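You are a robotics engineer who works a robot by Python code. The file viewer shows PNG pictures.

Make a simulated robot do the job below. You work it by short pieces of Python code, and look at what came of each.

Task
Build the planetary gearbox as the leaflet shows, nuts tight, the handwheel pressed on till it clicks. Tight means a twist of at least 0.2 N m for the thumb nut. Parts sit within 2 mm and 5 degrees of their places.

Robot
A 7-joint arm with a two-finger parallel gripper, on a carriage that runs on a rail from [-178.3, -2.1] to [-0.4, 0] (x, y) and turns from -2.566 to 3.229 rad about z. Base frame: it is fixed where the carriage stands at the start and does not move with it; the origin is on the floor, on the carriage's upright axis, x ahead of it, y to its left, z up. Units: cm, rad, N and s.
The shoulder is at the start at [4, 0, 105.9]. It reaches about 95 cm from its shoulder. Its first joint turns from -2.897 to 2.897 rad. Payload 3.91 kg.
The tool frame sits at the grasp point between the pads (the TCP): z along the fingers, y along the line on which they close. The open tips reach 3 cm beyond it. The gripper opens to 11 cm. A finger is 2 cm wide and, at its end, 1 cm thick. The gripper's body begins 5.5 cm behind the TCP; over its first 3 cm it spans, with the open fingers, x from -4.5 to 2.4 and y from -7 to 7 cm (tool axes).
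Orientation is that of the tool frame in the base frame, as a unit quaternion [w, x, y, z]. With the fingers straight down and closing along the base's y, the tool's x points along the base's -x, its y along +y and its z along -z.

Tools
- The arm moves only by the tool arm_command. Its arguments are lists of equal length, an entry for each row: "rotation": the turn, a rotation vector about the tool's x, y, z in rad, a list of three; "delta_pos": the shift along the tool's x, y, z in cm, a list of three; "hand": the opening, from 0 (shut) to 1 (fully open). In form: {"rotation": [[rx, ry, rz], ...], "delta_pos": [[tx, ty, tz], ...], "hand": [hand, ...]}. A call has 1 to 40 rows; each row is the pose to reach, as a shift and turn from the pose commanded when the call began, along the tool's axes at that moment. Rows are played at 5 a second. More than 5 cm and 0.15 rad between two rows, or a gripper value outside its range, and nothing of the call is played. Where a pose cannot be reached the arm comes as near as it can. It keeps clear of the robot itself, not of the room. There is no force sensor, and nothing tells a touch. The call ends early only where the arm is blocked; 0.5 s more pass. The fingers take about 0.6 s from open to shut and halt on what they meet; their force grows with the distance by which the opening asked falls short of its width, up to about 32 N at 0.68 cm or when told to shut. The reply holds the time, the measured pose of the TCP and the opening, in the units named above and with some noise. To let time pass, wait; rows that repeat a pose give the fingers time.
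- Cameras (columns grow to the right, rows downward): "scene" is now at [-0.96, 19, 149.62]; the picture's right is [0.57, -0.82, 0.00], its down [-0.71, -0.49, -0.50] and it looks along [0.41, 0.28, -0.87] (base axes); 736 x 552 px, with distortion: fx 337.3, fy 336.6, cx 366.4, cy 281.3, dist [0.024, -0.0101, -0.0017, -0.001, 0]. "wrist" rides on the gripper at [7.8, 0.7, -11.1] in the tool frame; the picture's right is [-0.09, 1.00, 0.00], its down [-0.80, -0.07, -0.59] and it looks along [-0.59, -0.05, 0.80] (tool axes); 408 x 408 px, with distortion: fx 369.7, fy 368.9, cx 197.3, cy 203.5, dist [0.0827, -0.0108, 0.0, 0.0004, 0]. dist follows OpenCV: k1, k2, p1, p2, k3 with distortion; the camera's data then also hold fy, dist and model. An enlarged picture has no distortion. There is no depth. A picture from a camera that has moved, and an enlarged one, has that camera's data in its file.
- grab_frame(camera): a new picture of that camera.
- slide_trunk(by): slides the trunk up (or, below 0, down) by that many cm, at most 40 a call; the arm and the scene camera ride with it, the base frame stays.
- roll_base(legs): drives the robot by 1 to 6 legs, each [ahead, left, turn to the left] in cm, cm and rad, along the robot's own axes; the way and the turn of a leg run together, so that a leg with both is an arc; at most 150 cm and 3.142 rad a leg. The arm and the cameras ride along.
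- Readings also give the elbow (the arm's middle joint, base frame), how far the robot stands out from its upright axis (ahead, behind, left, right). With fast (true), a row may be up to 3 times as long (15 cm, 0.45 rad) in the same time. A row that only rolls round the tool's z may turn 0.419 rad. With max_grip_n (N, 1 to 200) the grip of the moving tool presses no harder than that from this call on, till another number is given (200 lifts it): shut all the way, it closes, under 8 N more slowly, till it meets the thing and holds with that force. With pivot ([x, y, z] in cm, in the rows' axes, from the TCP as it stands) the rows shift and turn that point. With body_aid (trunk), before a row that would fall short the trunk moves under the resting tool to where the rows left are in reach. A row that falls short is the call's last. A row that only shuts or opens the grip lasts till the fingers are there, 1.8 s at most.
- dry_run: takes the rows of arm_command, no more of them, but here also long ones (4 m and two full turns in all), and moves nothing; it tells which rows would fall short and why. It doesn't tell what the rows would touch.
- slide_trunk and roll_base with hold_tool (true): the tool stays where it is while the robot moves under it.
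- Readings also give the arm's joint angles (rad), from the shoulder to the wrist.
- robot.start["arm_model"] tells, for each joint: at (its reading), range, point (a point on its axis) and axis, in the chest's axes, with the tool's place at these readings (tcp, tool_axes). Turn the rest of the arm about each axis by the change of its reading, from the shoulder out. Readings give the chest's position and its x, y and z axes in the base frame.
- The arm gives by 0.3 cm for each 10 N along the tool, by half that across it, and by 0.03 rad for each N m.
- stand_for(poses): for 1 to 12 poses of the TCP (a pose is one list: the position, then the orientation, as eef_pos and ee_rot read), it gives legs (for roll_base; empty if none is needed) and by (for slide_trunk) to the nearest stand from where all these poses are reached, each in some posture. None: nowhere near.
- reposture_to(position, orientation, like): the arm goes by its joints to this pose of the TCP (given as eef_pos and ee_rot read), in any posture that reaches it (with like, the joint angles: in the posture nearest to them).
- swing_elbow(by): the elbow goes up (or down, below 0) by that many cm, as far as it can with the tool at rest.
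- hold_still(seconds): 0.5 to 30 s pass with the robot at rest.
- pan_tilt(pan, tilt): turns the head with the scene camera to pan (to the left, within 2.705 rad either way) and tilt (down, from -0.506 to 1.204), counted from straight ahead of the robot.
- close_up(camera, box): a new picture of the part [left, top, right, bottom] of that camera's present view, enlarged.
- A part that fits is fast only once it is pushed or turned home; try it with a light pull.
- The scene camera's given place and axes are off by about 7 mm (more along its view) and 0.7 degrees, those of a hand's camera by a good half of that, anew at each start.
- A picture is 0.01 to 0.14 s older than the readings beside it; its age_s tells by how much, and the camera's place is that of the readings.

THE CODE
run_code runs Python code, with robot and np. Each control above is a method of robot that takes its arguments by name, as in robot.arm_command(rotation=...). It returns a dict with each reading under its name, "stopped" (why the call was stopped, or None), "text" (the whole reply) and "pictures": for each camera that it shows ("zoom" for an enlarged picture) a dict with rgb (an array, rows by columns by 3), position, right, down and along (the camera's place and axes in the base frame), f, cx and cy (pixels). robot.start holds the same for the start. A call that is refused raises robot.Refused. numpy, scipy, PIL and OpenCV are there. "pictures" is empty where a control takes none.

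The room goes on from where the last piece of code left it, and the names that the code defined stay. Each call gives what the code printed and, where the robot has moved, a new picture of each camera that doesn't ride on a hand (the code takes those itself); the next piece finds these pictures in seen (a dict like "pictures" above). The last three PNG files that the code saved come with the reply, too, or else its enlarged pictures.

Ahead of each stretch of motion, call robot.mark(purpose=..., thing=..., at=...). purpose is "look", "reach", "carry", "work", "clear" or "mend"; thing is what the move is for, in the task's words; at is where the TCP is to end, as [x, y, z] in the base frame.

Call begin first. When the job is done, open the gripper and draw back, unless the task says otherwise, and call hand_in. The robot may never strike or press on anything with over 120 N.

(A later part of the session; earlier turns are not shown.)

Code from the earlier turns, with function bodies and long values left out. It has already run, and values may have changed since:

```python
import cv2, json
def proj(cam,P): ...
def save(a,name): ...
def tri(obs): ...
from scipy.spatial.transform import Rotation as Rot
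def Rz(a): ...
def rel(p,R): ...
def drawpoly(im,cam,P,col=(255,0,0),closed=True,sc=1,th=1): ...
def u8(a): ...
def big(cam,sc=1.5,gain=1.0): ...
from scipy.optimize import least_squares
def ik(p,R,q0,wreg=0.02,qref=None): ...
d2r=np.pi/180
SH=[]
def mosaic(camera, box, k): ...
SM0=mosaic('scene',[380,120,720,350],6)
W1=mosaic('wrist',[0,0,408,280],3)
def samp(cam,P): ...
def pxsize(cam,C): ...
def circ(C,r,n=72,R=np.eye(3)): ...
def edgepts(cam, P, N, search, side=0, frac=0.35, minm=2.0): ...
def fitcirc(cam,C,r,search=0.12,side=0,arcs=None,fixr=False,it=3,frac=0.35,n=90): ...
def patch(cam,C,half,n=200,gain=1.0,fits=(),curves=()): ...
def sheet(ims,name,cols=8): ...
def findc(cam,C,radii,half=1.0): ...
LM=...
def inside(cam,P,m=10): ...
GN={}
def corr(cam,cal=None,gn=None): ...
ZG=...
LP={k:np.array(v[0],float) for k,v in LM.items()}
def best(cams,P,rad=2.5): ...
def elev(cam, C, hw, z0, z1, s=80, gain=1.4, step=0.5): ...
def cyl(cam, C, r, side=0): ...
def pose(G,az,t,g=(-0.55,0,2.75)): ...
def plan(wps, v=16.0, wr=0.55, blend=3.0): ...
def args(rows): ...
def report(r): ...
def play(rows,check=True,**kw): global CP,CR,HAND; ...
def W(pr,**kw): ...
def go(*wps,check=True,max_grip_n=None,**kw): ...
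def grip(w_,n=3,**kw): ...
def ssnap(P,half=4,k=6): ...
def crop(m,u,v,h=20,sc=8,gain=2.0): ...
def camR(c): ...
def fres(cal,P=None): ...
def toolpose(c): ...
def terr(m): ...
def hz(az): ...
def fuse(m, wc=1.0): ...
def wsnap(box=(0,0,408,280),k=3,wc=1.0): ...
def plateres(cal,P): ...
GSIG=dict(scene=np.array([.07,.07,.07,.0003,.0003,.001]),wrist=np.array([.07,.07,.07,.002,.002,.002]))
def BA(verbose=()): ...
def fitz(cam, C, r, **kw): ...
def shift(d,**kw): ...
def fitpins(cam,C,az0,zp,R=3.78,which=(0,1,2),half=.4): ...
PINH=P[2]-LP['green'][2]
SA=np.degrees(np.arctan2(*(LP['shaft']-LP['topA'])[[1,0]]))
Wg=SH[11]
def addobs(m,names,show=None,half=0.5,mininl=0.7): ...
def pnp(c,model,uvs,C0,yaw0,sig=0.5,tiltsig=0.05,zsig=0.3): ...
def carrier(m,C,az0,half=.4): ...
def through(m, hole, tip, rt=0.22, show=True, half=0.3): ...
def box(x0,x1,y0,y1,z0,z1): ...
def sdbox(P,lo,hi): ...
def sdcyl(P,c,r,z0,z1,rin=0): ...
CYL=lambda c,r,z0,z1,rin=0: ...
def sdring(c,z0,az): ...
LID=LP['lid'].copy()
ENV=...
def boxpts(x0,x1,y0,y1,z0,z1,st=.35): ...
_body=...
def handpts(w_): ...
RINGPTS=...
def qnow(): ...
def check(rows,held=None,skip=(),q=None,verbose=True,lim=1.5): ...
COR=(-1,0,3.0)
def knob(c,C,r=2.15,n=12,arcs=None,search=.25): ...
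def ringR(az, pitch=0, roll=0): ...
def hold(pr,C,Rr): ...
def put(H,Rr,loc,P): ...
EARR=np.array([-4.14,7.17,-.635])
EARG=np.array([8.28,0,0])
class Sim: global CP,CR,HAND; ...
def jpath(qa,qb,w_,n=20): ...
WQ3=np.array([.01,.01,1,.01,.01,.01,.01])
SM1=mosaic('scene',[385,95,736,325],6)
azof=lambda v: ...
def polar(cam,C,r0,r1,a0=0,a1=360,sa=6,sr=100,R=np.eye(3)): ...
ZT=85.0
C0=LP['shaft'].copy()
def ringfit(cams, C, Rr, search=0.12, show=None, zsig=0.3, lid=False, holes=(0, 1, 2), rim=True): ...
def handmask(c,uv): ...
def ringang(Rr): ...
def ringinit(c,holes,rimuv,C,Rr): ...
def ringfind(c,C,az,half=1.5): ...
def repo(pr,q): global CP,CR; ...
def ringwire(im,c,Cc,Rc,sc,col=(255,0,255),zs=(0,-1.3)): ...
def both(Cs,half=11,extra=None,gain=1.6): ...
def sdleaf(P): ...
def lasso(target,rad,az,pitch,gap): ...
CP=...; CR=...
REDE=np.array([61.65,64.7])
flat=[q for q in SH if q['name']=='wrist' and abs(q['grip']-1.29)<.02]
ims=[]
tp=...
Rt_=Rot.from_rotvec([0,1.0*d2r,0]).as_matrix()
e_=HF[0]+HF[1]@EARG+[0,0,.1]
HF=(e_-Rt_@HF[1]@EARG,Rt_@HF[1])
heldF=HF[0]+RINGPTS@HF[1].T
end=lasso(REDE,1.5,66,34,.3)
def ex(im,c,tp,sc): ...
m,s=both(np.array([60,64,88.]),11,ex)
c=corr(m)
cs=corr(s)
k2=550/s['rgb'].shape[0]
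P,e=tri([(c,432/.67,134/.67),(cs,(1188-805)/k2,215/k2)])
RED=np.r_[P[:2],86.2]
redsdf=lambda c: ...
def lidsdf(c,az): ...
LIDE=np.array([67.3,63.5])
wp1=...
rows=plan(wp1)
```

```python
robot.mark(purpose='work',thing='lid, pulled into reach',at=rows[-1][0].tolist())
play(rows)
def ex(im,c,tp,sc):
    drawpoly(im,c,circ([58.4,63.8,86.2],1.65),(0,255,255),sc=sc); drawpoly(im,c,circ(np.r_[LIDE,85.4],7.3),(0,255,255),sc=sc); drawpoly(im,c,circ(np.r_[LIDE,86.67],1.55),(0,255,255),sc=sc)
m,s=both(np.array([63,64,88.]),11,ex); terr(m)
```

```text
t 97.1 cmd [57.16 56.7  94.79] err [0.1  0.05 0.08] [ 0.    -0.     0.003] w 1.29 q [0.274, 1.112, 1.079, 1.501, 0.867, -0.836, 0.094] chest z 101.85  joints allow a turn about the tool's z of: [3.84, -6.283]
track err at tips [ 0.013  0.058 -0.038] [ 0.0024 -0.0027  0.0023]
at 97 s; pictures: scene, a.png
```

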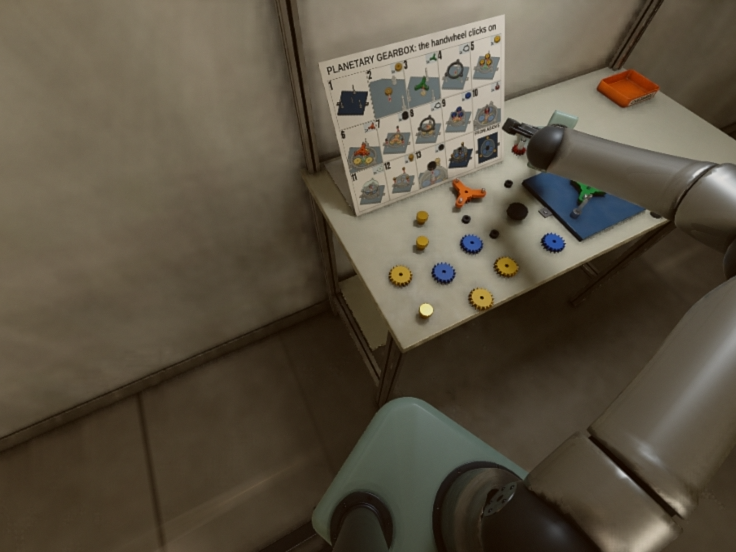

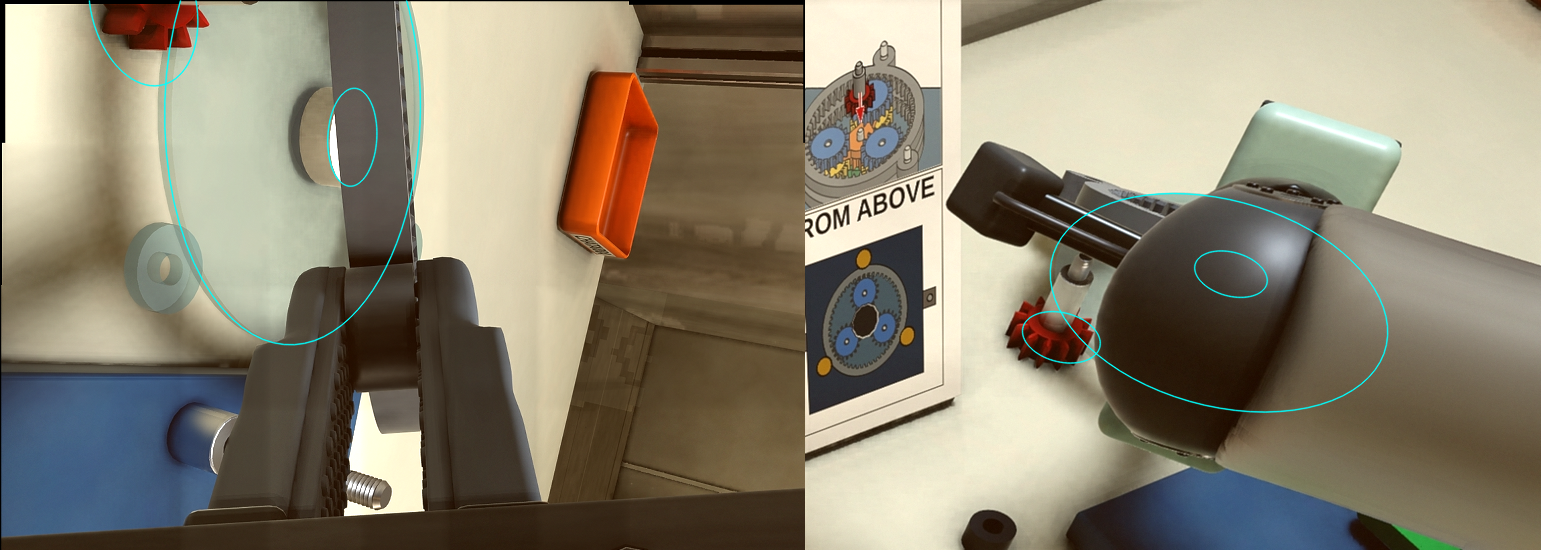

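```python
RED=np.array([58.4,64.7,86.2]); ENV['red']=redsdf(RED.copy()); LID=np.r_[LIDE,86.67]; ENV['lid']=lidsdf(LID.copy(),228.7)
R2E=np.array([81.6,35.9,86.28]); EB=58.0
mid=put(HF,ringR(42,22,0),[0,0,0],[70,53,100]); hv=put(HF,ringR(EB,0,0),[0,0,0],R2E+[0,0,13.0])
robot.mark(purpose='carry',thing='ring gear',at=put(HF,ringR(EB),[0,0,0],R2E+[0,0,1.3])[0].tolist())
rows=plan([shift(.6*hz(34)+[0,0,.2],v=3,b=.4),shift(.6*hz(34)+[0,0,7.5],v=10,b=3),W(mid)]); Q=check(rows,heldF,lim=2.5)
qb,e=ik(*hv,np.array([.6,1.1,.8,1.2,1.5,.7,-1]),wreg=WQ3); jp=jpath(Q[-1],qb,1.3); print(qb.round(2),e)
cl={k:round(min(f(p+np.vstack([_body,heldF])@R.T).min() for p,R,_ in jp),1) for k,f in ENV.items() if k in('studA','studB','studC','leaf','red','table','ring2')}; print(cl)
assert min(cl.values())>2.5
play(rows); repo(hv,qb)
s=ssnap(R2E,11); cs=corr(s); save(big(s,1,1.6),'a.png')
```

```text
10 rows; stretch 60.42 ikerr 0.00 q6 -0.83 -0.56 q5 0.76 1.04 | held-lid 0.50@0, held-table 0.95@0, held-red 1.44@0, held-studC 1.70@0, held-plate 1.92@0
[ 0.84  1.13  0.8   1.37  1.68  0.65 -1.08] 4.320808897030885e-06
{'table': np.float64(3.0), 'leaf': np.float64(15.3), 'red': np.float64(9.7), 'ring2': np.float64(2.8), 'studA': np.float64(4.7), 'studB': np.float64(1.2), 'studC': np.float64(2.1)}
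Traceback (most recent call last):
  File "code66", line 9, in <module>
    assert min(cl.values())>2.5
           ^^^^^^^^^^^^^^^^^^^^
AssertionError
at 97 s; pictures: none, as the robot has not moved
```

```python
for Cm,az,pt in (([75,46,100],44,20),([77,43,101],46,18),([78,42,99],48,18)):
    mid=put(HF,ringR(az,pt,0),[0,0,0],Cm); hv=put(HF,ringR(EB-2,6,0),[0,0,0],R2E+[0,1,12.0])
    rows=plan([shift(.6*hz(34)+[0,0,.2],v=3,b=.4),shift(.6*hz(34)+[0,0,7.5],v=10,b=3),W(mid)]); Q=check(rows,heldF,lim=2.5,verbose=False)
    qb,e=ik(*hv,np.array([.6,1.1,.9,1.2,1.5,.7,-1]),wreg=WQ3); jp=jpath(Q[-1],qb,1.3)
    print(Q[-1].round(2),qb.round(2),{k:float(round(min(f(p+np.vstack([_body,heldF])@R.T).min() for p,R,_ in jp),1)) for k,f in ENV.items() if k in('studA','studB','studC','table','ring2')})
```

```text
[ 0.81  1.06  1.24  1.63  0.67 -0.39 -0.03] [ 0.86  1.12  0.9   1.4   1.64  0.46 -1.08] {'table': 5.0, 'ring2': 4.1, 'studA': 8.8, 'studB': 1.8, 'studC': 7.9}
[ 0.88  1.09  1.26  1.6   0.64 -0.28 -0.06] [ 0.86  1.12  0.9   1.4   1.64  0.46 -1.08] {'table': 6.4, 'ring2': 5.3, 'studA': 10.7, 'studB': 2.5, 'studC': 9.7}
[ 0.9   1.14  1.25  1.56  0.6  -0.21 -0.09] [ 0.86  1.12  0.9   1.4   1.64  0.46 -1.08] {'table': 5.9, 'ring2': 4.7, 'studA': 10.7, 'studB': 1.8, 'studC': 10.4}
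at 97 s; pictures: none, as the robot has not moved
```

```python
mid=put(HF,ringR(46,18,0),[0,0,0],[78,42,102]); hv=put(HF,ringR(EB-2,6,0),[0,0,0],R2E+[.5,0,13.5])
rows=plan([shift(.6*hz(34)+[0,0,.2],v=3,b=.4),shift(.6*hz(34)+[0,0,7.5],v=10,b=3),W(mid)]); Q=check(rows,heldF,lim=2.5)
qb,e=ik(*hv,np.array([.6,1.1,.9,1.2,1.5,.7,-1]),wreg=WQ3); jp=jpath(Q[-1],qb,1.3)
cl={k:float(round(min(f(p+np.vstack([_body,heldF])@R.T).min() for p,R,_ in jp),1)) for k,f in ENV.items() if k in('studA','studB','studC','table','ring2')}; print(cl)
assert min(cl.values())>2.8
play(rows); repo(hv,qb)
s=ssnap(R2E,11); cs=corr(s); Ps=[findc(cs,R2E+8.29*hz(196+120*i),[.425,1.24],1.0) for i in range(3)]; Fs=[fitcirc(cs,P,.425,.08,side=1) for P in Ps]
for F in Fs: print(F['C'].round(2),round(F['r'],3),round(F['inl'],2))
im=big(s,1,1.6); ringwire(im,cs,R2E,ringR(16),1,(0,255,255),(0,)); save(im,'a.png')
```

```text
15 rows; stretch 60.47 ikerr 0.00 q6 -0.83 -0.23 q5 0.69 1.03 | held-lid 0.49@0, held-table 0.95@0, held-red 1.43@0, held-studC 1.70@0, held-plate 1.91@0
{'table': 8.6, 'ring2': 7.3, 'studA': 12.5, 'studB': 4.3, 'studC': 11.7}
t 100.6 cmd [ 71.07  34.87 104.56] err [-0.07 -0.06 -0.  ] [-0.008  0.001 -0.002] w 1.29 q [0.881, 1.045, 1.223, 1.573, 0.668, -0.227, -0.052] chest z 101.87  joints allow a turn about the tool's z of: [4.363, -6.283]
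t 103.2 cmd [ 76.33  27.41 100.22] err [0.09 0.11 0.03] [-0.005  0.006  0.004] w 1.28 q [0.871, 1.093, 0.888, 1.386, 1.567, 0.459, -0.976] chest z 101.82 
[73.85 33.54 86.28] 0.421 1.0
[87.79 30.14 86.28] 0.421 1.0
[83.74 43.91 86.28] 0.419 1.0
at 103 s; pictures: scene, a.png
```

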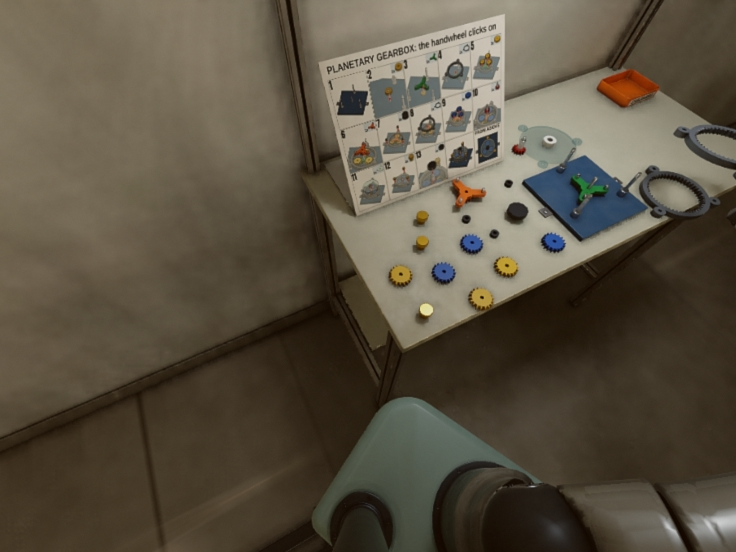

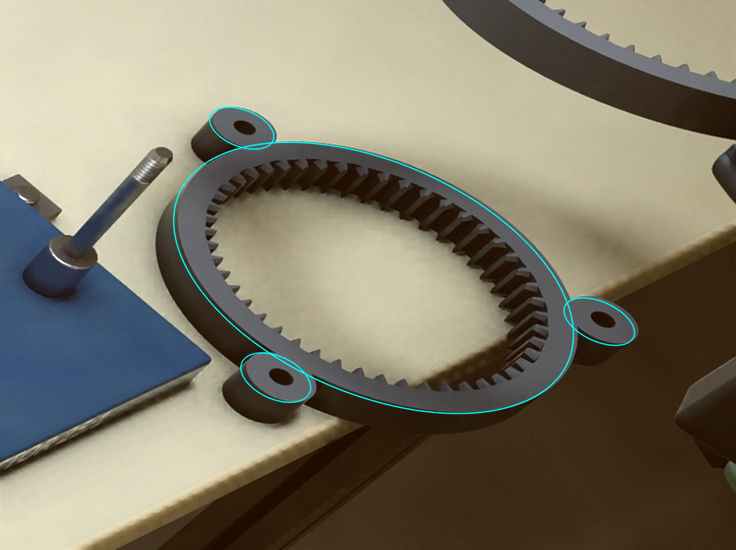

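```python
R2E=np.mean([F['C'] for F in Fs],0); R2A=azof(R2E-Fs[0]['C']); R2E[2]=86.27; ENV['ring2']=sdring(R2E,ZT,R2A+180); print(R2E,R2A)
R1E=R2E-.42*hz(EB)+[0,0,1.29]
rows=plan([W(put(HF,ringR(EB),[0,0,0],R1E+[0,0,2.2]),v=12),W(put(HF,ringR(EB),[0,0,0],R1E+[0,0,.08]),v=3)],blend=1.2); check(rows,heldF); play(rows)
robot.mark(purpose='clear',thing='ring gear',at=(CP-5*hz(EB)).tolist())
grip(2.4,3)
def ex(im,c,tp,sc): ringwire(im,c,R1E,ringR(EB),sc,zs=(0,))
m,s=both(R1E,11,ex); terr(m)
```

```text
[81.79414588 35.86217715 86.27      ] 16.285592387295434
10 rows; stretch 63.68 ikerr 0.00 q6 0.48 0.65 q5 1.57 1.61 | held-ring2 0.10@9, fingers-ring2 0.35@9, fingers-table 1.25@9, held-table 1.37@9
t 106.2 cmd [76.11 26.83 87.  ] err [ 0.02 -0.03  0.03] [-0.001  0.002  0.004] w 1.28 q [0.862, 1.388, 0.857, 1.299, 1.573, 0.653, -1.215] chest z 101.82  joints allow a turn about the tool's z of: [4.189, -1.745]
t 106.9 cmd [76.11 26.83 87.  ] err [ 0.03 -0.02  0.04] [-0.002  0.002  0.004] w 2.37 q [0.862, 1.386, 0.857, 1.297, 1.571, 0.653, -1.213] chest z 101.82  joints allow a turn about the tool's z of: [4.189, -1.745]
track err at tips [-0.022 -0.016 -0.003] [-0.0004  0.0014  0.0024]
at 107 s; pictures: scene, a.png
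```

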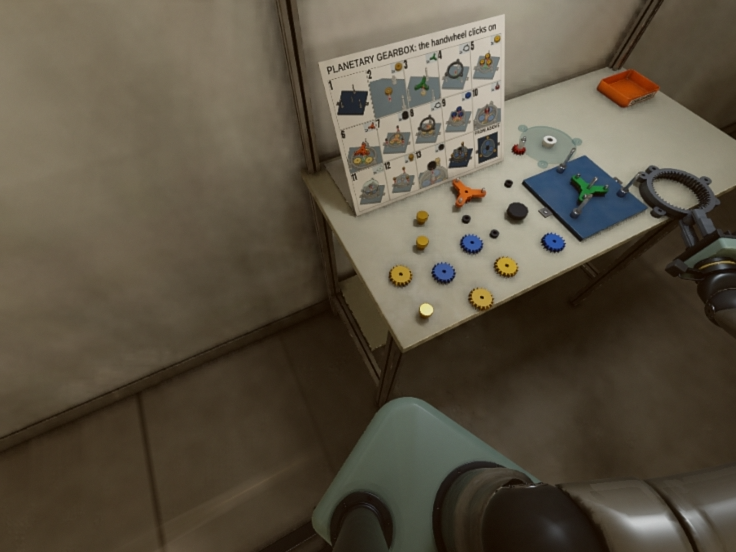

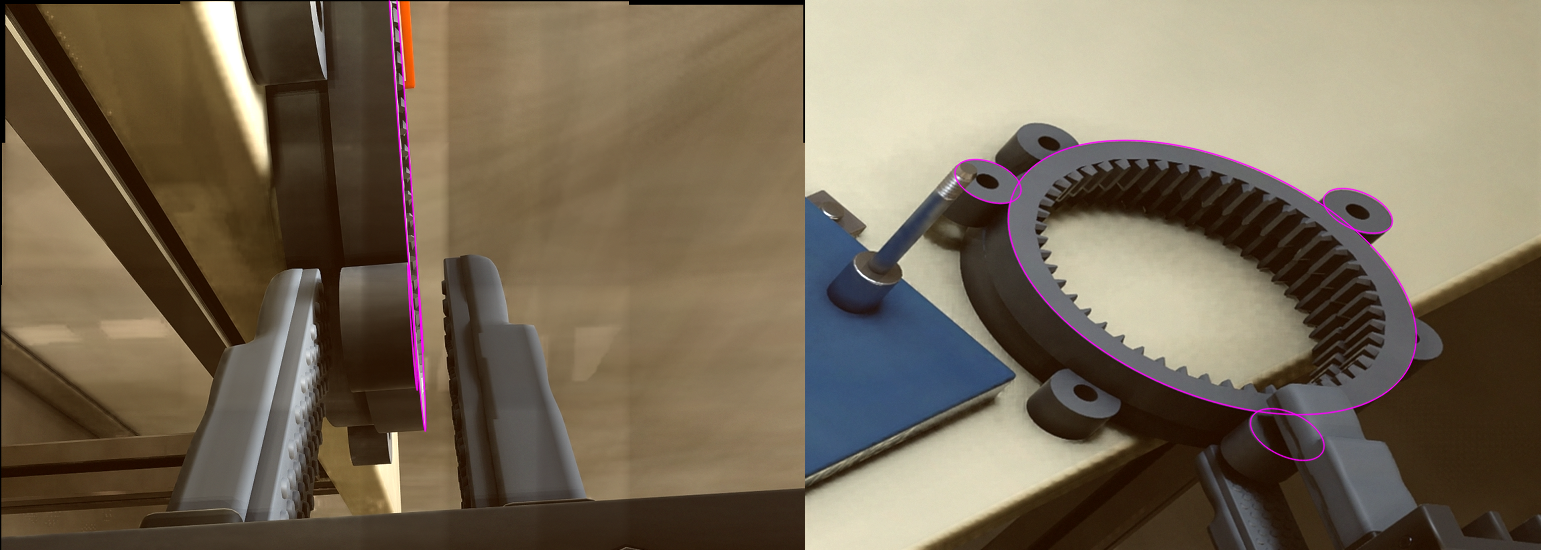

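```python
ENV['ring1']=sdring(R1E,86.27,EB+180)
def rimpose(C,ear_az,gam,t,zb,up=0.):
    a=ear_az+gam; G=np.r_[(C+6.545*hz(a)-.35*hz(a+90))[:2],zb+.13+up]; return pose(G,a+90,t,COR)
GAM=56.25; TR=34
pk=rimpose(R1E,EB+180,GAM,TR,86.27); hv=rimpose(R1E,EB+180,GAM,TR,86.27,6.5)
rows=plan([shift(-3.6*hz(EB),v=7,b=1),shift(-4.6*hz(EB)+[0,0,8.5],w=3.0)]); Q=check(rows,lim=1)
qb,e=ik(*hv,np.array([.3,1.4,1.0,.6,2.1,-.9,.2]),wreg=WQ3); jp=jpath(Q[-1],qb,3); print(qb.round(2),e,[np.round(p).tolist() for p,_,_ in jp[::4]])
cl={k:float(round(min(f(p+np.vstack([_body,handpts(3)])@R.T).min() for p,R,_ in jp),1)) for k,f in ENV.items() if k in('studB','table','ring2','ring1')}; print(cl)
assert min(cl.values())>2.5
play(rows)
robot.mark(purpose='reach',thing='ring gear',at=pk[0].tolist())
repo(hv,qb)
m=wsnap(); terr(m); c=corr(m); s=ssnap(R1E,11); cs=corr(s); sh=[]
C,Rr=ringfit([c],R1E,ringR(EB),.2,sh); print(C,ringang(Rr)); save(cv2.resize(sh[0],None,fx=.7,fy=.7,interpolation=cv2.INTER_AREA),'a.png')
```

```text
7 rows; stretch 63.02 ikerr 0.00 q6 0.63 0.67 q5 1.58 1.6 | fingers-ring1 0.47@0
[ 0.4   1.28  1.    0.49  2.14 -0.98  0.12] 3.2753962705784734e-06 [[74.0, 23.0, 96.0], [81.0, 24.0, 95.0], [86.0, 25.0, 95.0], [87.0, 26.0, 95.0], [86.0, 27.0, 96.0]]
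{'table': 7.2, 'ring2': 5.6, 'studB': 12.7, 'ring1': 4.6}
t 108.9 cmd [73.67 22.93 95.5 ] err [ 0.08 -0.    0.09] [-0.002  0.002  0.001] w 2.95 q [0.997, 1.189, 0.901, 1.496, 1.602, 0.632, -1.168] chest z 101.82  joints allow a turn about the tool's z of: [4.189, -1.745]
t 111.6 cmd [83.17 29.05 95.95] err [-0.01  0.11  0.13] [ 0.001 -0.004 -0.002] w 2.95 q [0.412, 1.264, 0.962, 0.534, 2.169, -0.958, 0.131] chest z 101.83 
track err at tips [-0.004  0.035  0.064] [ 0.0026 -0.0059 -0.0033]
ring fit inliers 0.99 141
[81.57011672 35.56890196 87.45344523] az 57.87 pitch -0.98 roll -0.18
at 112 s; pictures: scene, a.png
```

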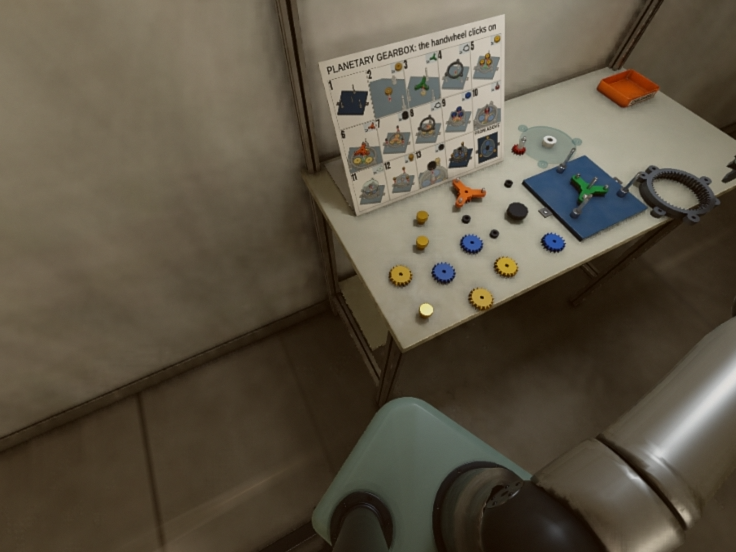

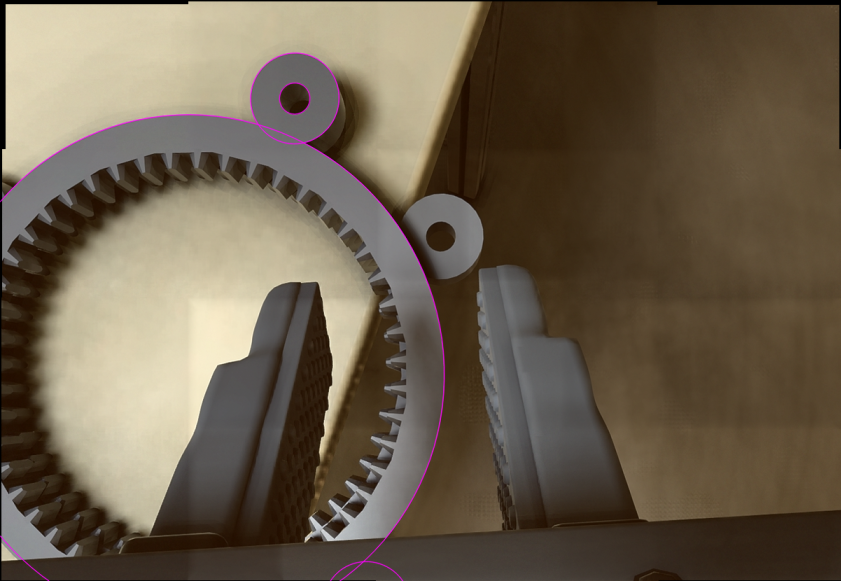

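```python
rows=plan([W(rimpose(R1E,EB+180,GAM,TR,86.27,1.8),v=8),W(pk,v=3)],blend=.7); check(rows); play(rows)
grip(0.0)
H=hold((CP,CR),R1E,ringR(EB))
robot.mark(purpose='carry',thing='ring gear',at=put(H,ringR(SA),[0,0,0],np.r_[C0[:2],89.3])[0].tolist())
go(shift([0,0,3.5],v=5))
m=wsnap(); terr(m); c=corr(m); tp=toolpose(c); s=ssnap(R1E+[0,0,3.5],11); cs=corr(s)
im=big(m,.67,1.6); im2=big(s,1,1.6); ringwire(im,c,tp[0]+tp[1]@H[0],tp[1]@H[1],.67,zs=(0,)); ringwire(im2,cs,tp[0]+tp[1]@H[0],tp[1]@H[1],1,zs=(0,)); save(np.hstack([im[:550],im2[:550]]),'a.png')
```

```text
7 rows; stretch 73.43 ikerr 0.00 q6 -0.95 -0.85 q5 2.14 2.17 | fingers-ring2 0.52@6, fingers-ring1 0.62@6, fingers-table 1.40@6
t 113.2 cmd [83.17 29.05 89.45] err [-0.11  0.01 -0.08] [ 0.002 -0.006  0.001] w 2.95 q [0.443, 1.318, 0.93, 0.635, 2.129, -0.836, 0.194] chest z 101.83  joints allow a turn about the tool's z of: [2.967, -3.142]
t 114.2 cmd [83.17 29.05 89.45] err [0.08 0.08 0.03] [ 0.004  0.002 -0.002] w 1.44 q [0.435, 1.326, 0.937, 0.611, 2.136, -0.852, 0.182] chest z 101.83  joints allow a turn about the tool's z of: [2.967, -3.142]
t 115.5 cmd [83.17 29.05 92.95] err [-0.24  0.02 -0.01] [-0.003  0.001 -0.   ] w 1.44 q [0.426, 1.29, 0.955, 0.579, 2.147, -0.913, 0.159] chest z 101.83  joints allow a turn about the tool's z of: [2.967, -3.142]
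track err at tips [-0.104  0.028 -0.064] [-0.0039  0.002  -0.0032]
at 115 s; pictures: scene, a.png
```

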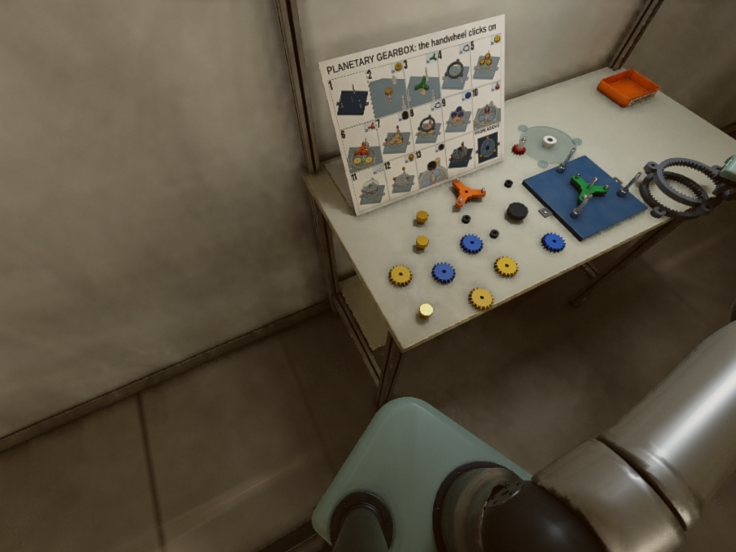

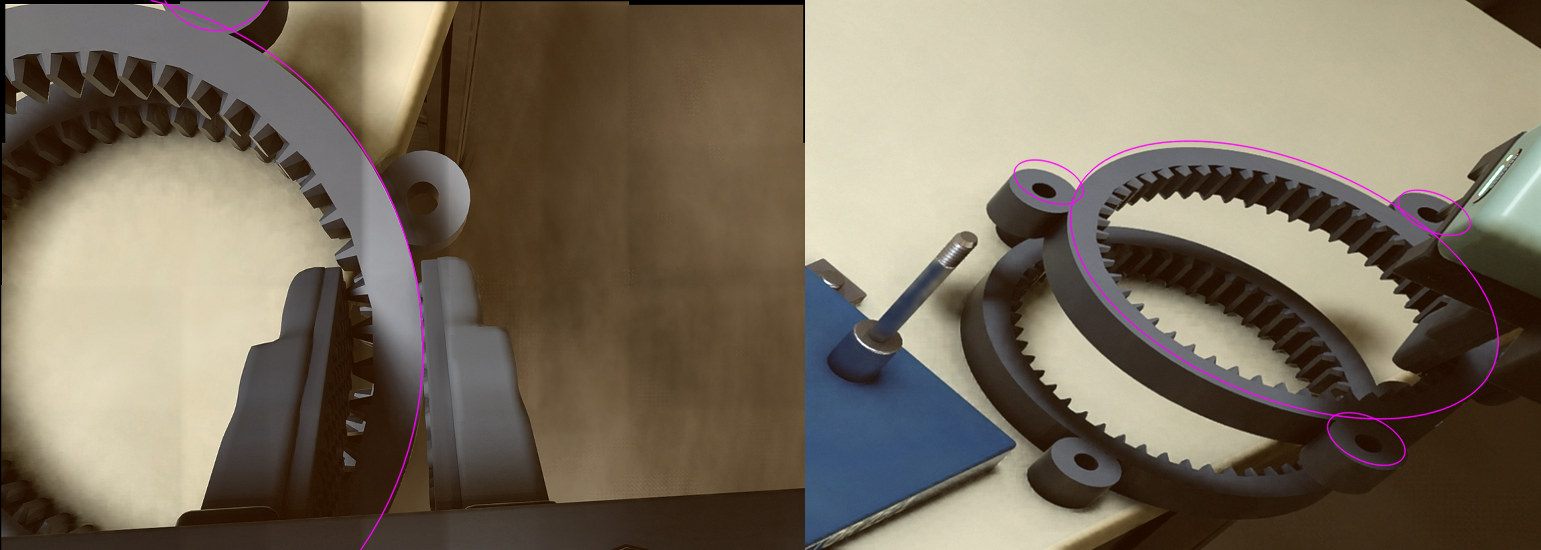

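```python
sh=[]; C,Rr=ringfit([c,cs],tp[0]+tp[1]@H[0]-[0,0,.15],tp[1]@H[1],.4); C,Rr=ringfit([c,cs],C,Rr,.12,sh); print(C,ringang(Rr)); H=hold(tp,C,Rr); held=H[0]+RINGPTS@H[1].T
del ENV['ring1']
ZS=92.97
rows=plan([shift([-1,0,6.5],v=10,b=3),W(put(H,ringR(SA+8),[0,0,0],np.r_[C0[:2]+[6,-2],98])),W(put(H,ringR(SA),[0,0,0],np.r_[C0[:2],ZS+1.29+1.3]),v=7)],blend=3); check(rows,held,lim=2.5); play(rows)
def ex(im,c,tp,sc):
    ringwire(im,c,tp[0]+tp[1]@H[0],tp[1]@H[1],sc,zs=(0,))
    for k in 'ABC': drawpoly(im,c,circ(LP['top'+k],.3),(0,255,255),sc=sc)
    drawpoly(im,c,circ(LP['shaft'],.22),(0,255,255),sc=sc)
m,s=both(np.r_[C0[:2],93],11,ex); terr(m)
```

```text
ring fit inliers 0.9 337
ring fit inliers 0.9 337
[81.3795938  35.44263095 90.8532774 ] az 58.61 pitch 0.61 roll -0.54
15 rows; stretch 73.17 ikerr 0.00 q6 -0.98 -0.88 q5 1.97 2.16 | held-studA 1.33@14, held-studB 1.33@14, held-studC 1.34@14
t 119.0 cmd [60.63 38.72 97.5 ] err [-0.18 -0.12  0.01] [ 0.001 -0.004  0.002] w 1.44 q [0.276, 0.761, 0.719, 1.463, 1.943, -0.937, 1.478] chest z 101.8  joints allow a turn about the tool's z of: [1.571, -4.538]
track err at tips [-0.088 -0.036 -0.018] [ 0.0011 -0.0029  0.0009]
at 119 s; pictures: scene, a.png
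```

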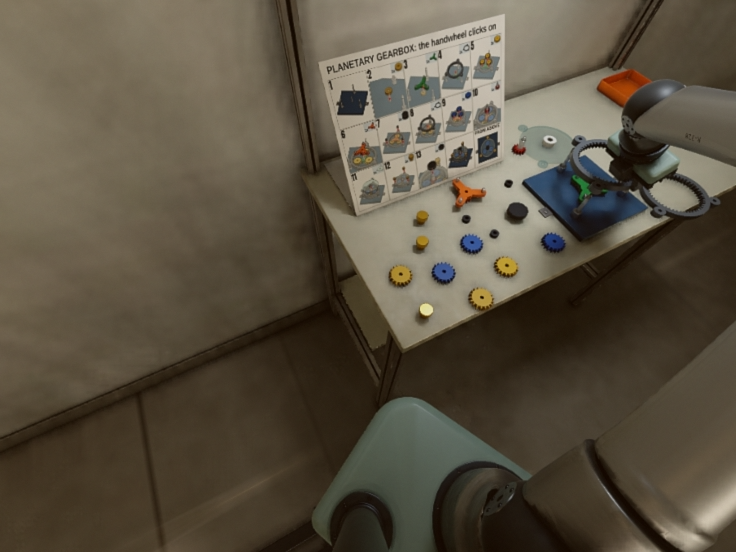

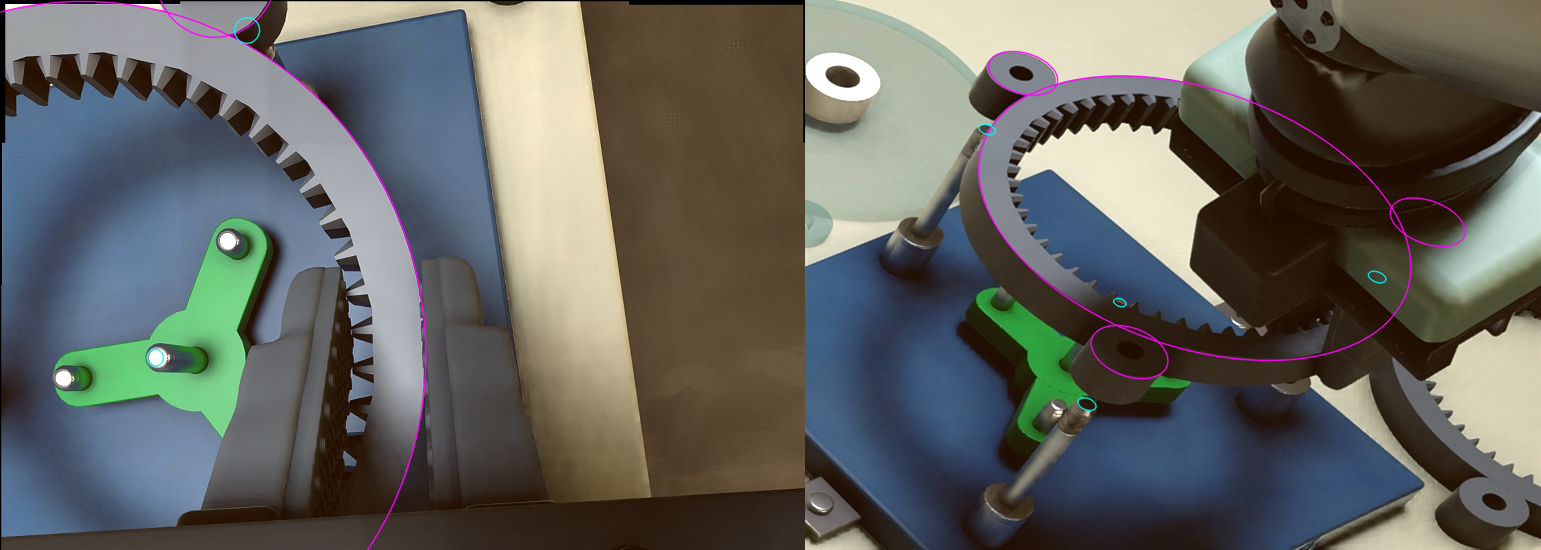

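```python
for i,k in enumerate(('gA','gB','gC')): LP[k]=np.r_[(C0+3.75*hz(210.6+120*i))[:2],87.94+PINH]; LM[k]=(None,[.22],-1); ZG[k]='gp'
rel_pic=[q for q in SH if q['name']=='wrist' and abs(q['grip']-2.79)<.03][0]
addobs(rel_pic,['gA','gB','gC','shaft']); addobs(m,['gB','gC','shaft'])
s2_=mosaic('scene',[490,140,620,255],6); s2_['grp']=s['grp']
addobs(s,['topA']); addobs(s2_,['s1','b3','y3'])
BA([m['grp'],s['grp'],'gA','gB','gC','shaft','topA','topB','topC']); terr(m); C0=LP['shaft'].copy(); SA=azof(LP['shaft']-LP['topA'])
def studoff(C,Rr):
    o=[(C+Rr@(8.29*hz(120*i)-[0,0,1.29]))-LP['top'+k] for i,k in enumerate('ABC')]; print('holes - stud tips',np.round(o,3).tolist()); return o
c=corr(m); cs=corr(s); tp=toolpose(c); sh=[]
for cams in ([c],[cs],[c,cs]):
    C,Rr=ringfit(cams,tp[0]+tp[1]@H[0],tp[1]@H[1],.2,sh if len(cams)==2 else None); print(C.round(3),ringang(Rr)); studoff(C,Rr)
save(sh[1],'a.png')
```

```text
gA [-0.063  0.08   0.   ] 0.205 0.93 
gB [-0.047  0.092  0.   ] 0.218 1.0 
gC [-0.042  0.082  0.   ] 0.221 1.0 
shaft [-0.039  0.068  0.   ] 0.218 1.0 
gB [-0.013  0.001  0.   ] 0.227 0.89 
gC [0.006 0.026 0.   ] 0.205 0.91 
shaft [-0.012 -0.07   0.   ] 0.224 0.82 
topA [-0.023 -0.014  0.   ] 0.284 0.91 
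s1 [-0.032 -0.021  0.   ] 0.424 1.0 
b3 [-0.035 -0.005  0.   ] 0.411 1.0 
y3 outside
rms 0.33 max 2.4 scene [ 0.0965  0.4651  0.0389  0.0019  0.0063 -0.0077] wrist [ 0.2104  0.135   0.3697  0.008  -0.0052 -0.0011]
S51 [ 0.0083  0.0023  0.008   0.     -0.      0.0001]
W50 [-0.0024  0.065  -0.0112 -0.0004 -0.0009  0.0009]
gA [58.907 43.262 89.149] [0.04 0.03 0.09]
gB [65.383 43.336 89.147] [0.04 0.03 0.09]
gC [62.102 48.895 89.151] [0.03 0.04 0.09]
shaft [62.128 45.145 91.172] [0.03 0.03 0.08]
topA [54.994 40.925 92.965] [0.03 0.03 0.06]
topB [69.348 41.075 92.96 ] [0.04 0.03 0.06]
topC [62.042 53.434 92.963] [0.04 0.04 0.06]
track err at tips [-0.077  0.024 -0.028] [ 0.0007 -0.0038  0.0018]
ring fit inliers 0.97 44
[62.016 45.18  95.447] az 30.63 pitch -0.53 roll -1.54
holes - stud tips [[-0.083, 0.008, 1.116], [-0.082, 0.016, 1.428], [-0.086, 0.01, 1.039]]
ring fit inliers 0.83 262
[61.942 45.113 95.64 ] az 30.70 pitch 0.20 roll -0.24
holes - stud tips [[-0.18, -0.052, 1.413], [-0.177, -0.026, 1.406], [-0.203, -0.039, 1.342]]
ring fit inliers 0.8 299
[62.035 45.176 95.566] az 30.84 pitch 0.15 roll -0.15
holes - stud tips [[-0.077, -0.003, 1.332], [-0.075, 0.057, 1.325], [-0.13, 0.026, 1.282]]
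at 119 s; pictures: a.png
```

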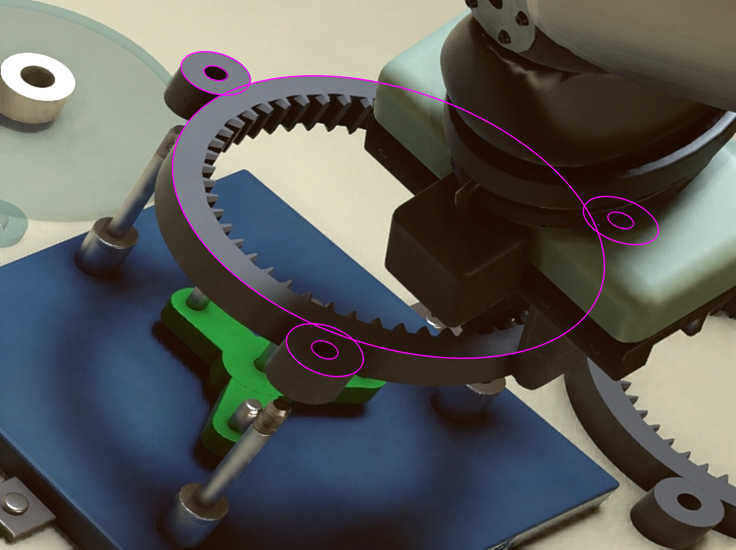

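```python
def toothyaw(c,C,Rr):
    # turn of the ring about its axis from the flat tops of its teeth (a gap lies at each ear)
    a=np.arange(0,360,.1); N=np.c_[np.cos(a*d2r),np.sin(a*d2r),0*a]; P=np.stack([C+(r_*N)@Rr.T for r_ in(6.0,6.08,6.16,6.45,6.6)]); v,ok=samp(c,P)
    ok=ok.all(0)&~handmask(c,proj(c,P[0]))&~handmask(c,proj(c,P[-1])); ref=v[3:].mean(0); d=np.linalg.norm(v[:3]-ref,axis=2).mean(0)/(np.linalg.norm(ref,axis=1)+5); sim=np.exp(-(d/.09)**2); out=[]
    for k in range(48):
        i=np.abs((a-(3.75+7.5*k)+180)%360-180)<1.8
        if ok[i].all() and 4<sim[i].sum()<24: out.append((((a[i]-(3.75+7.5*k)+180)%360-180)*sim[i]).sum()/sim[i].sum())
    return np.median(out),np.round(out,2)
print(toothyaw(c,C,Rr))
def localize(m,names,half=.4):
    GN.pop(m['grp'],None); c=corr(m); ob=[]
    for k in names:
        radii=LM[k][1]
        if not inside(c,circ(LP[k],radii[0]*1.2),4): continue
        F=fitcirc(c,findc(c,LP[k],radii,half),radii[0],.07,side=LM[k][2] if len(LM[k])>2 else 1)
        if F is not None and F['inl']>.7 and abs(F['r']/radii[0]-1)<.12: ob.append((k,F['uv']))
    sg=GSIG[m['name']]; P=np.array([LP[k] for k,_ in ob]); U=np.array([u for _,u in ob])
    f=lambda x:np.r_[((proj(corr(m,gn=x),P)-U)/.6).ravel(),x/sg]
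    s=least_squares(f,np.zeros(6),x_scale=sg); GN[m['grp']]=s.x; print('localized on',[k for k,_ in ob],s.x.round(3),'res',np.abs(s.fun[:-6]).max().round(1)); return corr(m)
def ringstep(C,Rr,zgap,zlev=None):
    # command that brings the measured ring level, square and concentric, zgap over the stud tips
    Hc=hold((CP,CR),C,Rr); return put(Hc,ringR(SA),[0,0,0],np.r_[C0[:2],ZS+1.29+zgap])
ZS=92.963
go(W(ringstep(C,Rr,.3),v=2))
m=wsnap(); c=localize(m,['gA','gB','gC','shaft']); tp=toolpose(c); s=mosaic('scene',[505,125,650,235],6); s['grp']='S%d'%s['id']; cs=localize(s,['topA','s1','b3'])
sh=[]; C,Rr=ringfit([c,cs],tp[0]+tp[1]@H[0],tp[1]@H[1],.2,sh); print(C.round(3),ringang(Rr)); studoff(C,Rr); print(toothyaw(c,C,Rr))
uv=proj(cs,LP['topA'])[0].astype(int); uv2=proj(cs,LP['topC'])[0].astype(int)
sheet([cv2.resize(u8(cs['rgb'][u[1]-70:u[1]+50,u[0]-50:u[0]+70]*2.2),None,fx=3,fy=3,interpolation=cv2.INTER_CUBIC) for u in(uv,uv2)],'a.png')
```

```text
(np.float64(0.14219119198659003), array([0.02, 0.07, 0.09, 0.12, 0.14, 0.14, 0.17, 0.17, 0.2 , 0.18, 0.19]))
t 119.8 cmd [60.69 38.68 96.46] err [-0.11 -0.1  -0.01] [-0.003 -0.003  0.006] w 1.44 q [0.272, 0.771, 0.707, 1.47, 1.929, -0.923, 1.494] chest z 101.8  joints allow a turn about the tool's z of: [1.571, -4.538]
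localized on ['gB', 'gC', 'shaft'] [-0.006  0.035  0.005 -0.    -0.001  0.001] res 0.7
localized on ['s1'] [ 0.006 -0.001  0.005  0.    -0.    -0.   ] res 0.0
ring fit inliers 0.88 282
[62.142 45.113 94.551] az 30.85 pitch 0.18 roll -0.13
holes - stud tips [[0.03, -0.067, 0.321], [0.032, -0.005, 0.305], [-0.025, -0.037, 0.268]]
(np.float64(0.13347988386404253), array([-0.05,  0.01,  0.03,  0.07,  0.09,  0.13,  0.15,  0.18,  0.2 ,  0.2 ,  0.19]))
at 120 s; pictures: scene, a.png
```

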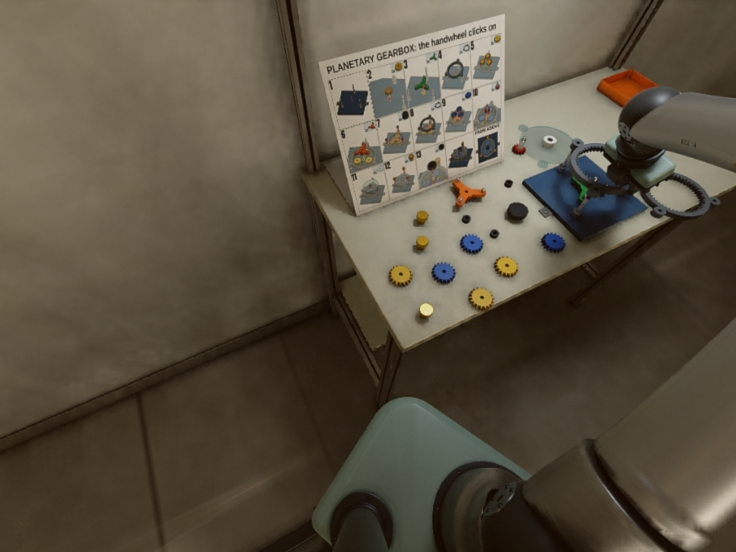

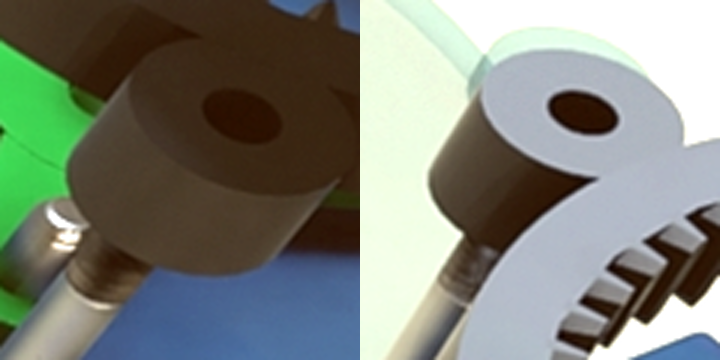

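```python
Hc=hold((CP,CR),C,Rr); az_=30.85-.22
def ringat(z): return put(Hc,Rz(-.22*d2r)@Rr,[0,0,0],np.r_[C0[:2],z])
go(W(ringat(94.42),v=1,b=.05),W(ringat(93.2),v=1.5))
m=wsnap(); c=localize(m,['gA','gB','gC','shaft']); tp=toolpose(c); s=mosaic('scene',[505,125,650,235],6); s['grp']='S%d'%s['id']; cs=localize(s,['s1','b3'])
C2,R2=ringfit([c,cs],tp[0]+tp[1]@H[0],tp[1]@H[1],.3); print(C2.round(3),ringang(R2)); studoff(C2,R2)
uv=proj(cs,LP['topA'])[0].astype(int); uv2=proj(cs,LP['topC'])[0].astype(int)
sheet([cv2.resize(u8(cs['rgb'][u[1]-70:u[1]+50,u[0]-50:u[0]+70]*2.2),None,fx=2,fy=2,interpolation=cv2.INTER_CUBIC) for u in(uv,uv2)],'a.png')
```

```text
t 121.1 cmd [60.65 38.72 95.11] err [-0.1  -0.16  0.09] [0.004 0.003 0.002] w 1.44 q [0.267, 0.789, 0.695, 1.478, 1.915, -0.906, 1.524] chest z 101.8  joints allow a turn about the tool's z of: [1.571, -4.538]
localized on ['gB', 'gC', 'shaft'] [ 0.051  0.043 -0.028  0.    -0.001  0.   ] res 0.6
localized on ['s1'] [ 0.006 -0.003  0.005  0.    -0.    -0.   ] res 0.0
ring fit inliers 0.8 294
[62.207 45.131 93.178] az 30.61 pitch 0.02 roll 0.18
holes - stud tips [[0.076, -0.012, -1.074], [0.08, -0.009, -1.096], [0.073, -0.011, -1.054]]
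at 121 s; pictures: scene, a.png
```

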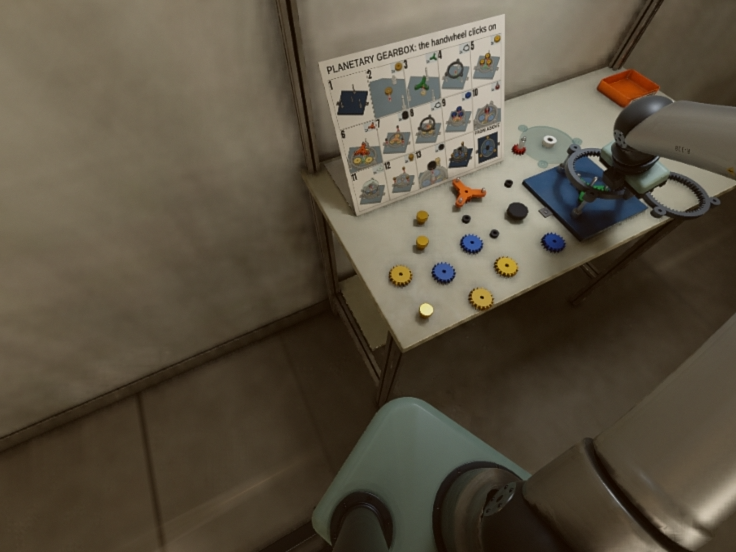

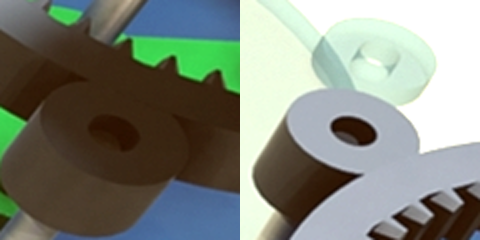

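```python
print('collar top',LP['colA'][2])
rows=plan([shift([-.04,0,-1.0],v=3,b=.3),shift([-.04,0,89.37-93.18],v=4)]); check(rows,lim=1.5); play(rows)
robot.mark(purpose='clear',thing='ring gear',at=(CP+[0,0,7]).tolist())
grip(2.6,3)
m=wsnap(); c=localize(m,['gA','gB','gC','shaft']); s=mosaic('scene',[505,125,650,235],6); s['grp']='S%d'%s['id']; cs=localize(s,['topA','topC','s1','b3'])
C2,R2=ringfit([c,cs],np.r_[C0[:2],89.27],ringR(SA),.2); print(C2.round(3),ringang(R2),toothyaw(c,C2,R2)[0])
def gearphase(c,C,n=18,rs=(2.1,2.2,2.3),rref=(1.6,1.75),R=np.eye(3)):
    a=np.arange(0,360,.25); N=np.c_[np.cos(a*d2r),np.sin(a*d2r),0*a]@R.T; P=np.stack([C+r_*N for r_ in rs+rref]); v,ok=samp(c,P); ok=ok.all(0)
    if c['name']=='wrist': ok&=~handmask(c,proj(c,P[len(rs)-1]))&~handmask(c,proj(c,P[-1]))
    ref=v[len(rs):].mean(0); d=np.linalg.norm(v[:len(rs)]-ref,axis=2)/(np.linalg.norm(ref,axis=1)+5); sim=np.exp(-(d/.08)**2).mean(0)*ok
    z_=(sim*np.exp(1j*n*a*d2r)).sum(); return (np.degrees(np.angle(z_))/n)%(360/n),abs(z_)/max(sim.sum(),1e-6)
for k in('y1','y2','y3','b1','b2','b3'): print(k,[np.round(gearphase(corr(q),LP[k]),2).tolist() for q in(SM0,SM1,W1) if inside(corr(q),circ(LP[k],2.5))])
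v,ok=polar(corr(Wg),LP['b3'],1.5,2.8,90,210,9,150); save(u8(v*1.5),'a.png')
```

```text
collar top 87.95917255869028
6 rows; stretch 59.85 ikerr 0.00 q6 -0.9 -0.86 q5 1.85 1.9 | fingers-green 0.82@5, body-studA 1.50@5
t 122.8 cmd [60.61 38.72 91.3 ] err [-0.07 -0.05  0.08] [-0.    -0.003  0.003] w 1.43 q [0.239, 0.833, 0.649, 1.503, 1.852, -0.862, 1.602] chest z 101.8  joints allow a turn about the tool's z of: [1.396, -4.538]
t 123.5 cmd [60.61 38.72 91.3 ] err [-0.06 -0.06  0.09] [-0.    -0.003  0.003] w 2.57 q [0.239, 0.833, 0.649, 1.501, 1.852, -0.862, 1.602] chest z 101.8  joints allow a turn about the tool's z of: [1.396, -4.538]
localized on ['gB', 'shaft'] [ 0.015  0.009 -0.035  0.    -0.001  0.001] res 0.7
localized on ['topC', 's1'] [ 0.002 -0.004  0.004 -0.    -0.     0.   ] res 0.2
ring fit inliers 0.76 309
[62.131 45.176 89.251] az 30.58 pitch 0.04 roll 0.15 0.08609916315461273
y1 [[18.43, 0.96], [18.43, 0.96]]
y2 [[11.78, 0.96], [11.81, 0.96]]
y3 [[8.8, 0.96], [8.77, 0.96], [8.78, 0.96]]
b1 [[8.82, 0.97], [8.81, 0.97], [9.05, 0.97]]
b2 [[10.58, 0.98], [10.6, 0.97], [10.6, 0.97]]
b3 [[1.99, 0.98], [2.0, 0.97], [2.01, 0.97]]
at 124 s; pictures: scene, a.png
```

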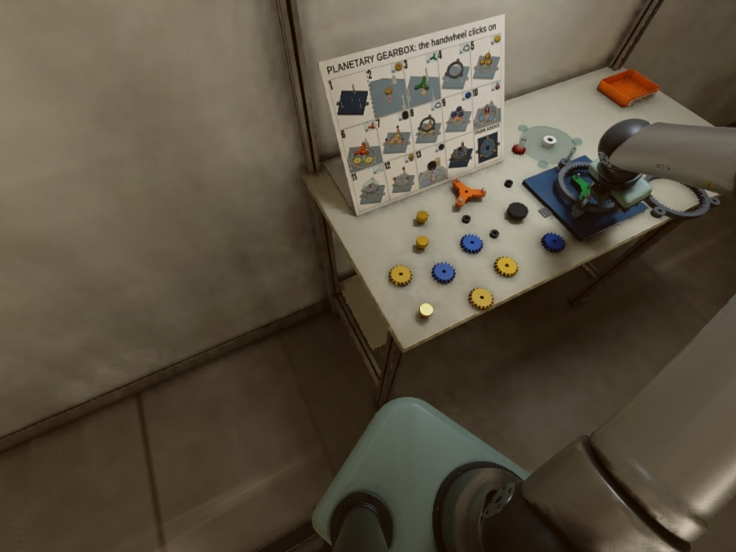

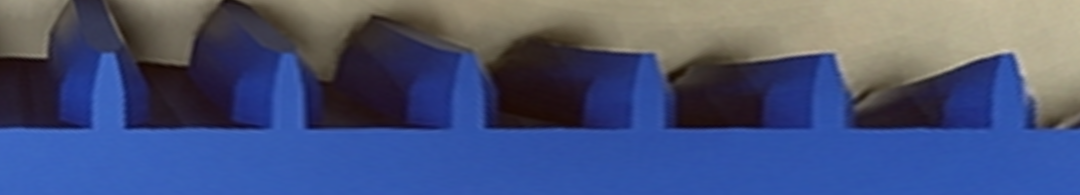

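```python
RY=30.64; ZR1=89.25; ENV['ring1']=sdring(C0,87.96,RY+180); ENV['green']=CYL(C0,4.6,87,88.0)
for k in('gA','gB','gC'): ENV[k]=CYL(LP[k].copy(),.39,88,89.15)
TPL=10
def plpose(C,az,up=0): return pose(np.asarray(C)-.65*hz(az)+[0,0,-.62+up],az,TPL,COR)
def near(ph,az,step=20): return ph+step*round((az-ph)/step)
def seeplanet(m,C,half=2.5,c=None):
    c=corr(m) if c is None else c; F=fitcirc(c,findc(c,C,[.42,1.95],half),.42,.07,side=1); ph,q=gearphase(c,F['C'])
    print('planet',F['C'].round(3),'moved',(F['C']-C).round(2),'r',round(F['r'],3),'inl',round(F['inl'],2),'phase',round(ph,2),round(q,2)); assert F['inl']>.7 and q>.7
    return F['C'],ph
PH={'y1':18.43,'y2':11.8,'y3':8.78,'b1':8.82,'b2':10.6,'b3':2.0}
def toplanet(k,az0,pre,thing):
    az=near(PH[k],az0); robot.mark(purpose='reach',thing=thing,at=plpose(LP[k],az)[0].tolist())
    rows=plan(pre+[W(plpose(LP[k],az,8.0),w=6.0,b=3),W(plpose(LP[k],az,2.6),v=10)],blend=4); check(rows[2:],lim=1.2); play(rows)
    m=wsnap((60,30,340,260),2); C,ph=seeplanet(m,LP[k]); return m,C,near(ph,az)
def takeplanet(k,C,az):
    d=C-LP[k]
    if np.linalg.norm(d)<.22: C=LP[k]+d*.4
    rows=plan([W(plpose(C,az,.9),v=7),W(plpose(C,az),v=3)],blend=.4); check(rows,lim=.6,skip=[k]); play(rows); r=grip(0.0)
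    assert 4.5<r['grip_width']<5.0
    del ENV[k]; return CR.T@(C-CP)
m,C,az=toplanet('y3',30,[shift([0,0,7.2],v=12,b=2),W(pose([47,37,97],12,20,COR))],'yellow planet gear')
save(big(m,.7,1.2),'a.png')
```

```text
14 rows; stretch 60.25 ikerr 0.00 q6 -0.95 -0.78 q5 1.94 2.36 | 
t 127.2 cmd [33.07 36.65 91.29] err [-0.18 -0.05  0.08] [ 0.001  0.001 -0.001] w 5.95 q [0.483, 0.578, 1.073, 2.105, 2.25, -0.782, 1.15] chest z 101.9  joints allow a turn about the tool's z of: [2.269, -4.363]
planet [33.218 36.723 86.181] moved [-0.01 -0.01  0.  ] r 0.422 inl 1.0 phase 8.81 0.96
at 127 s; pictures: scene, a.png
```

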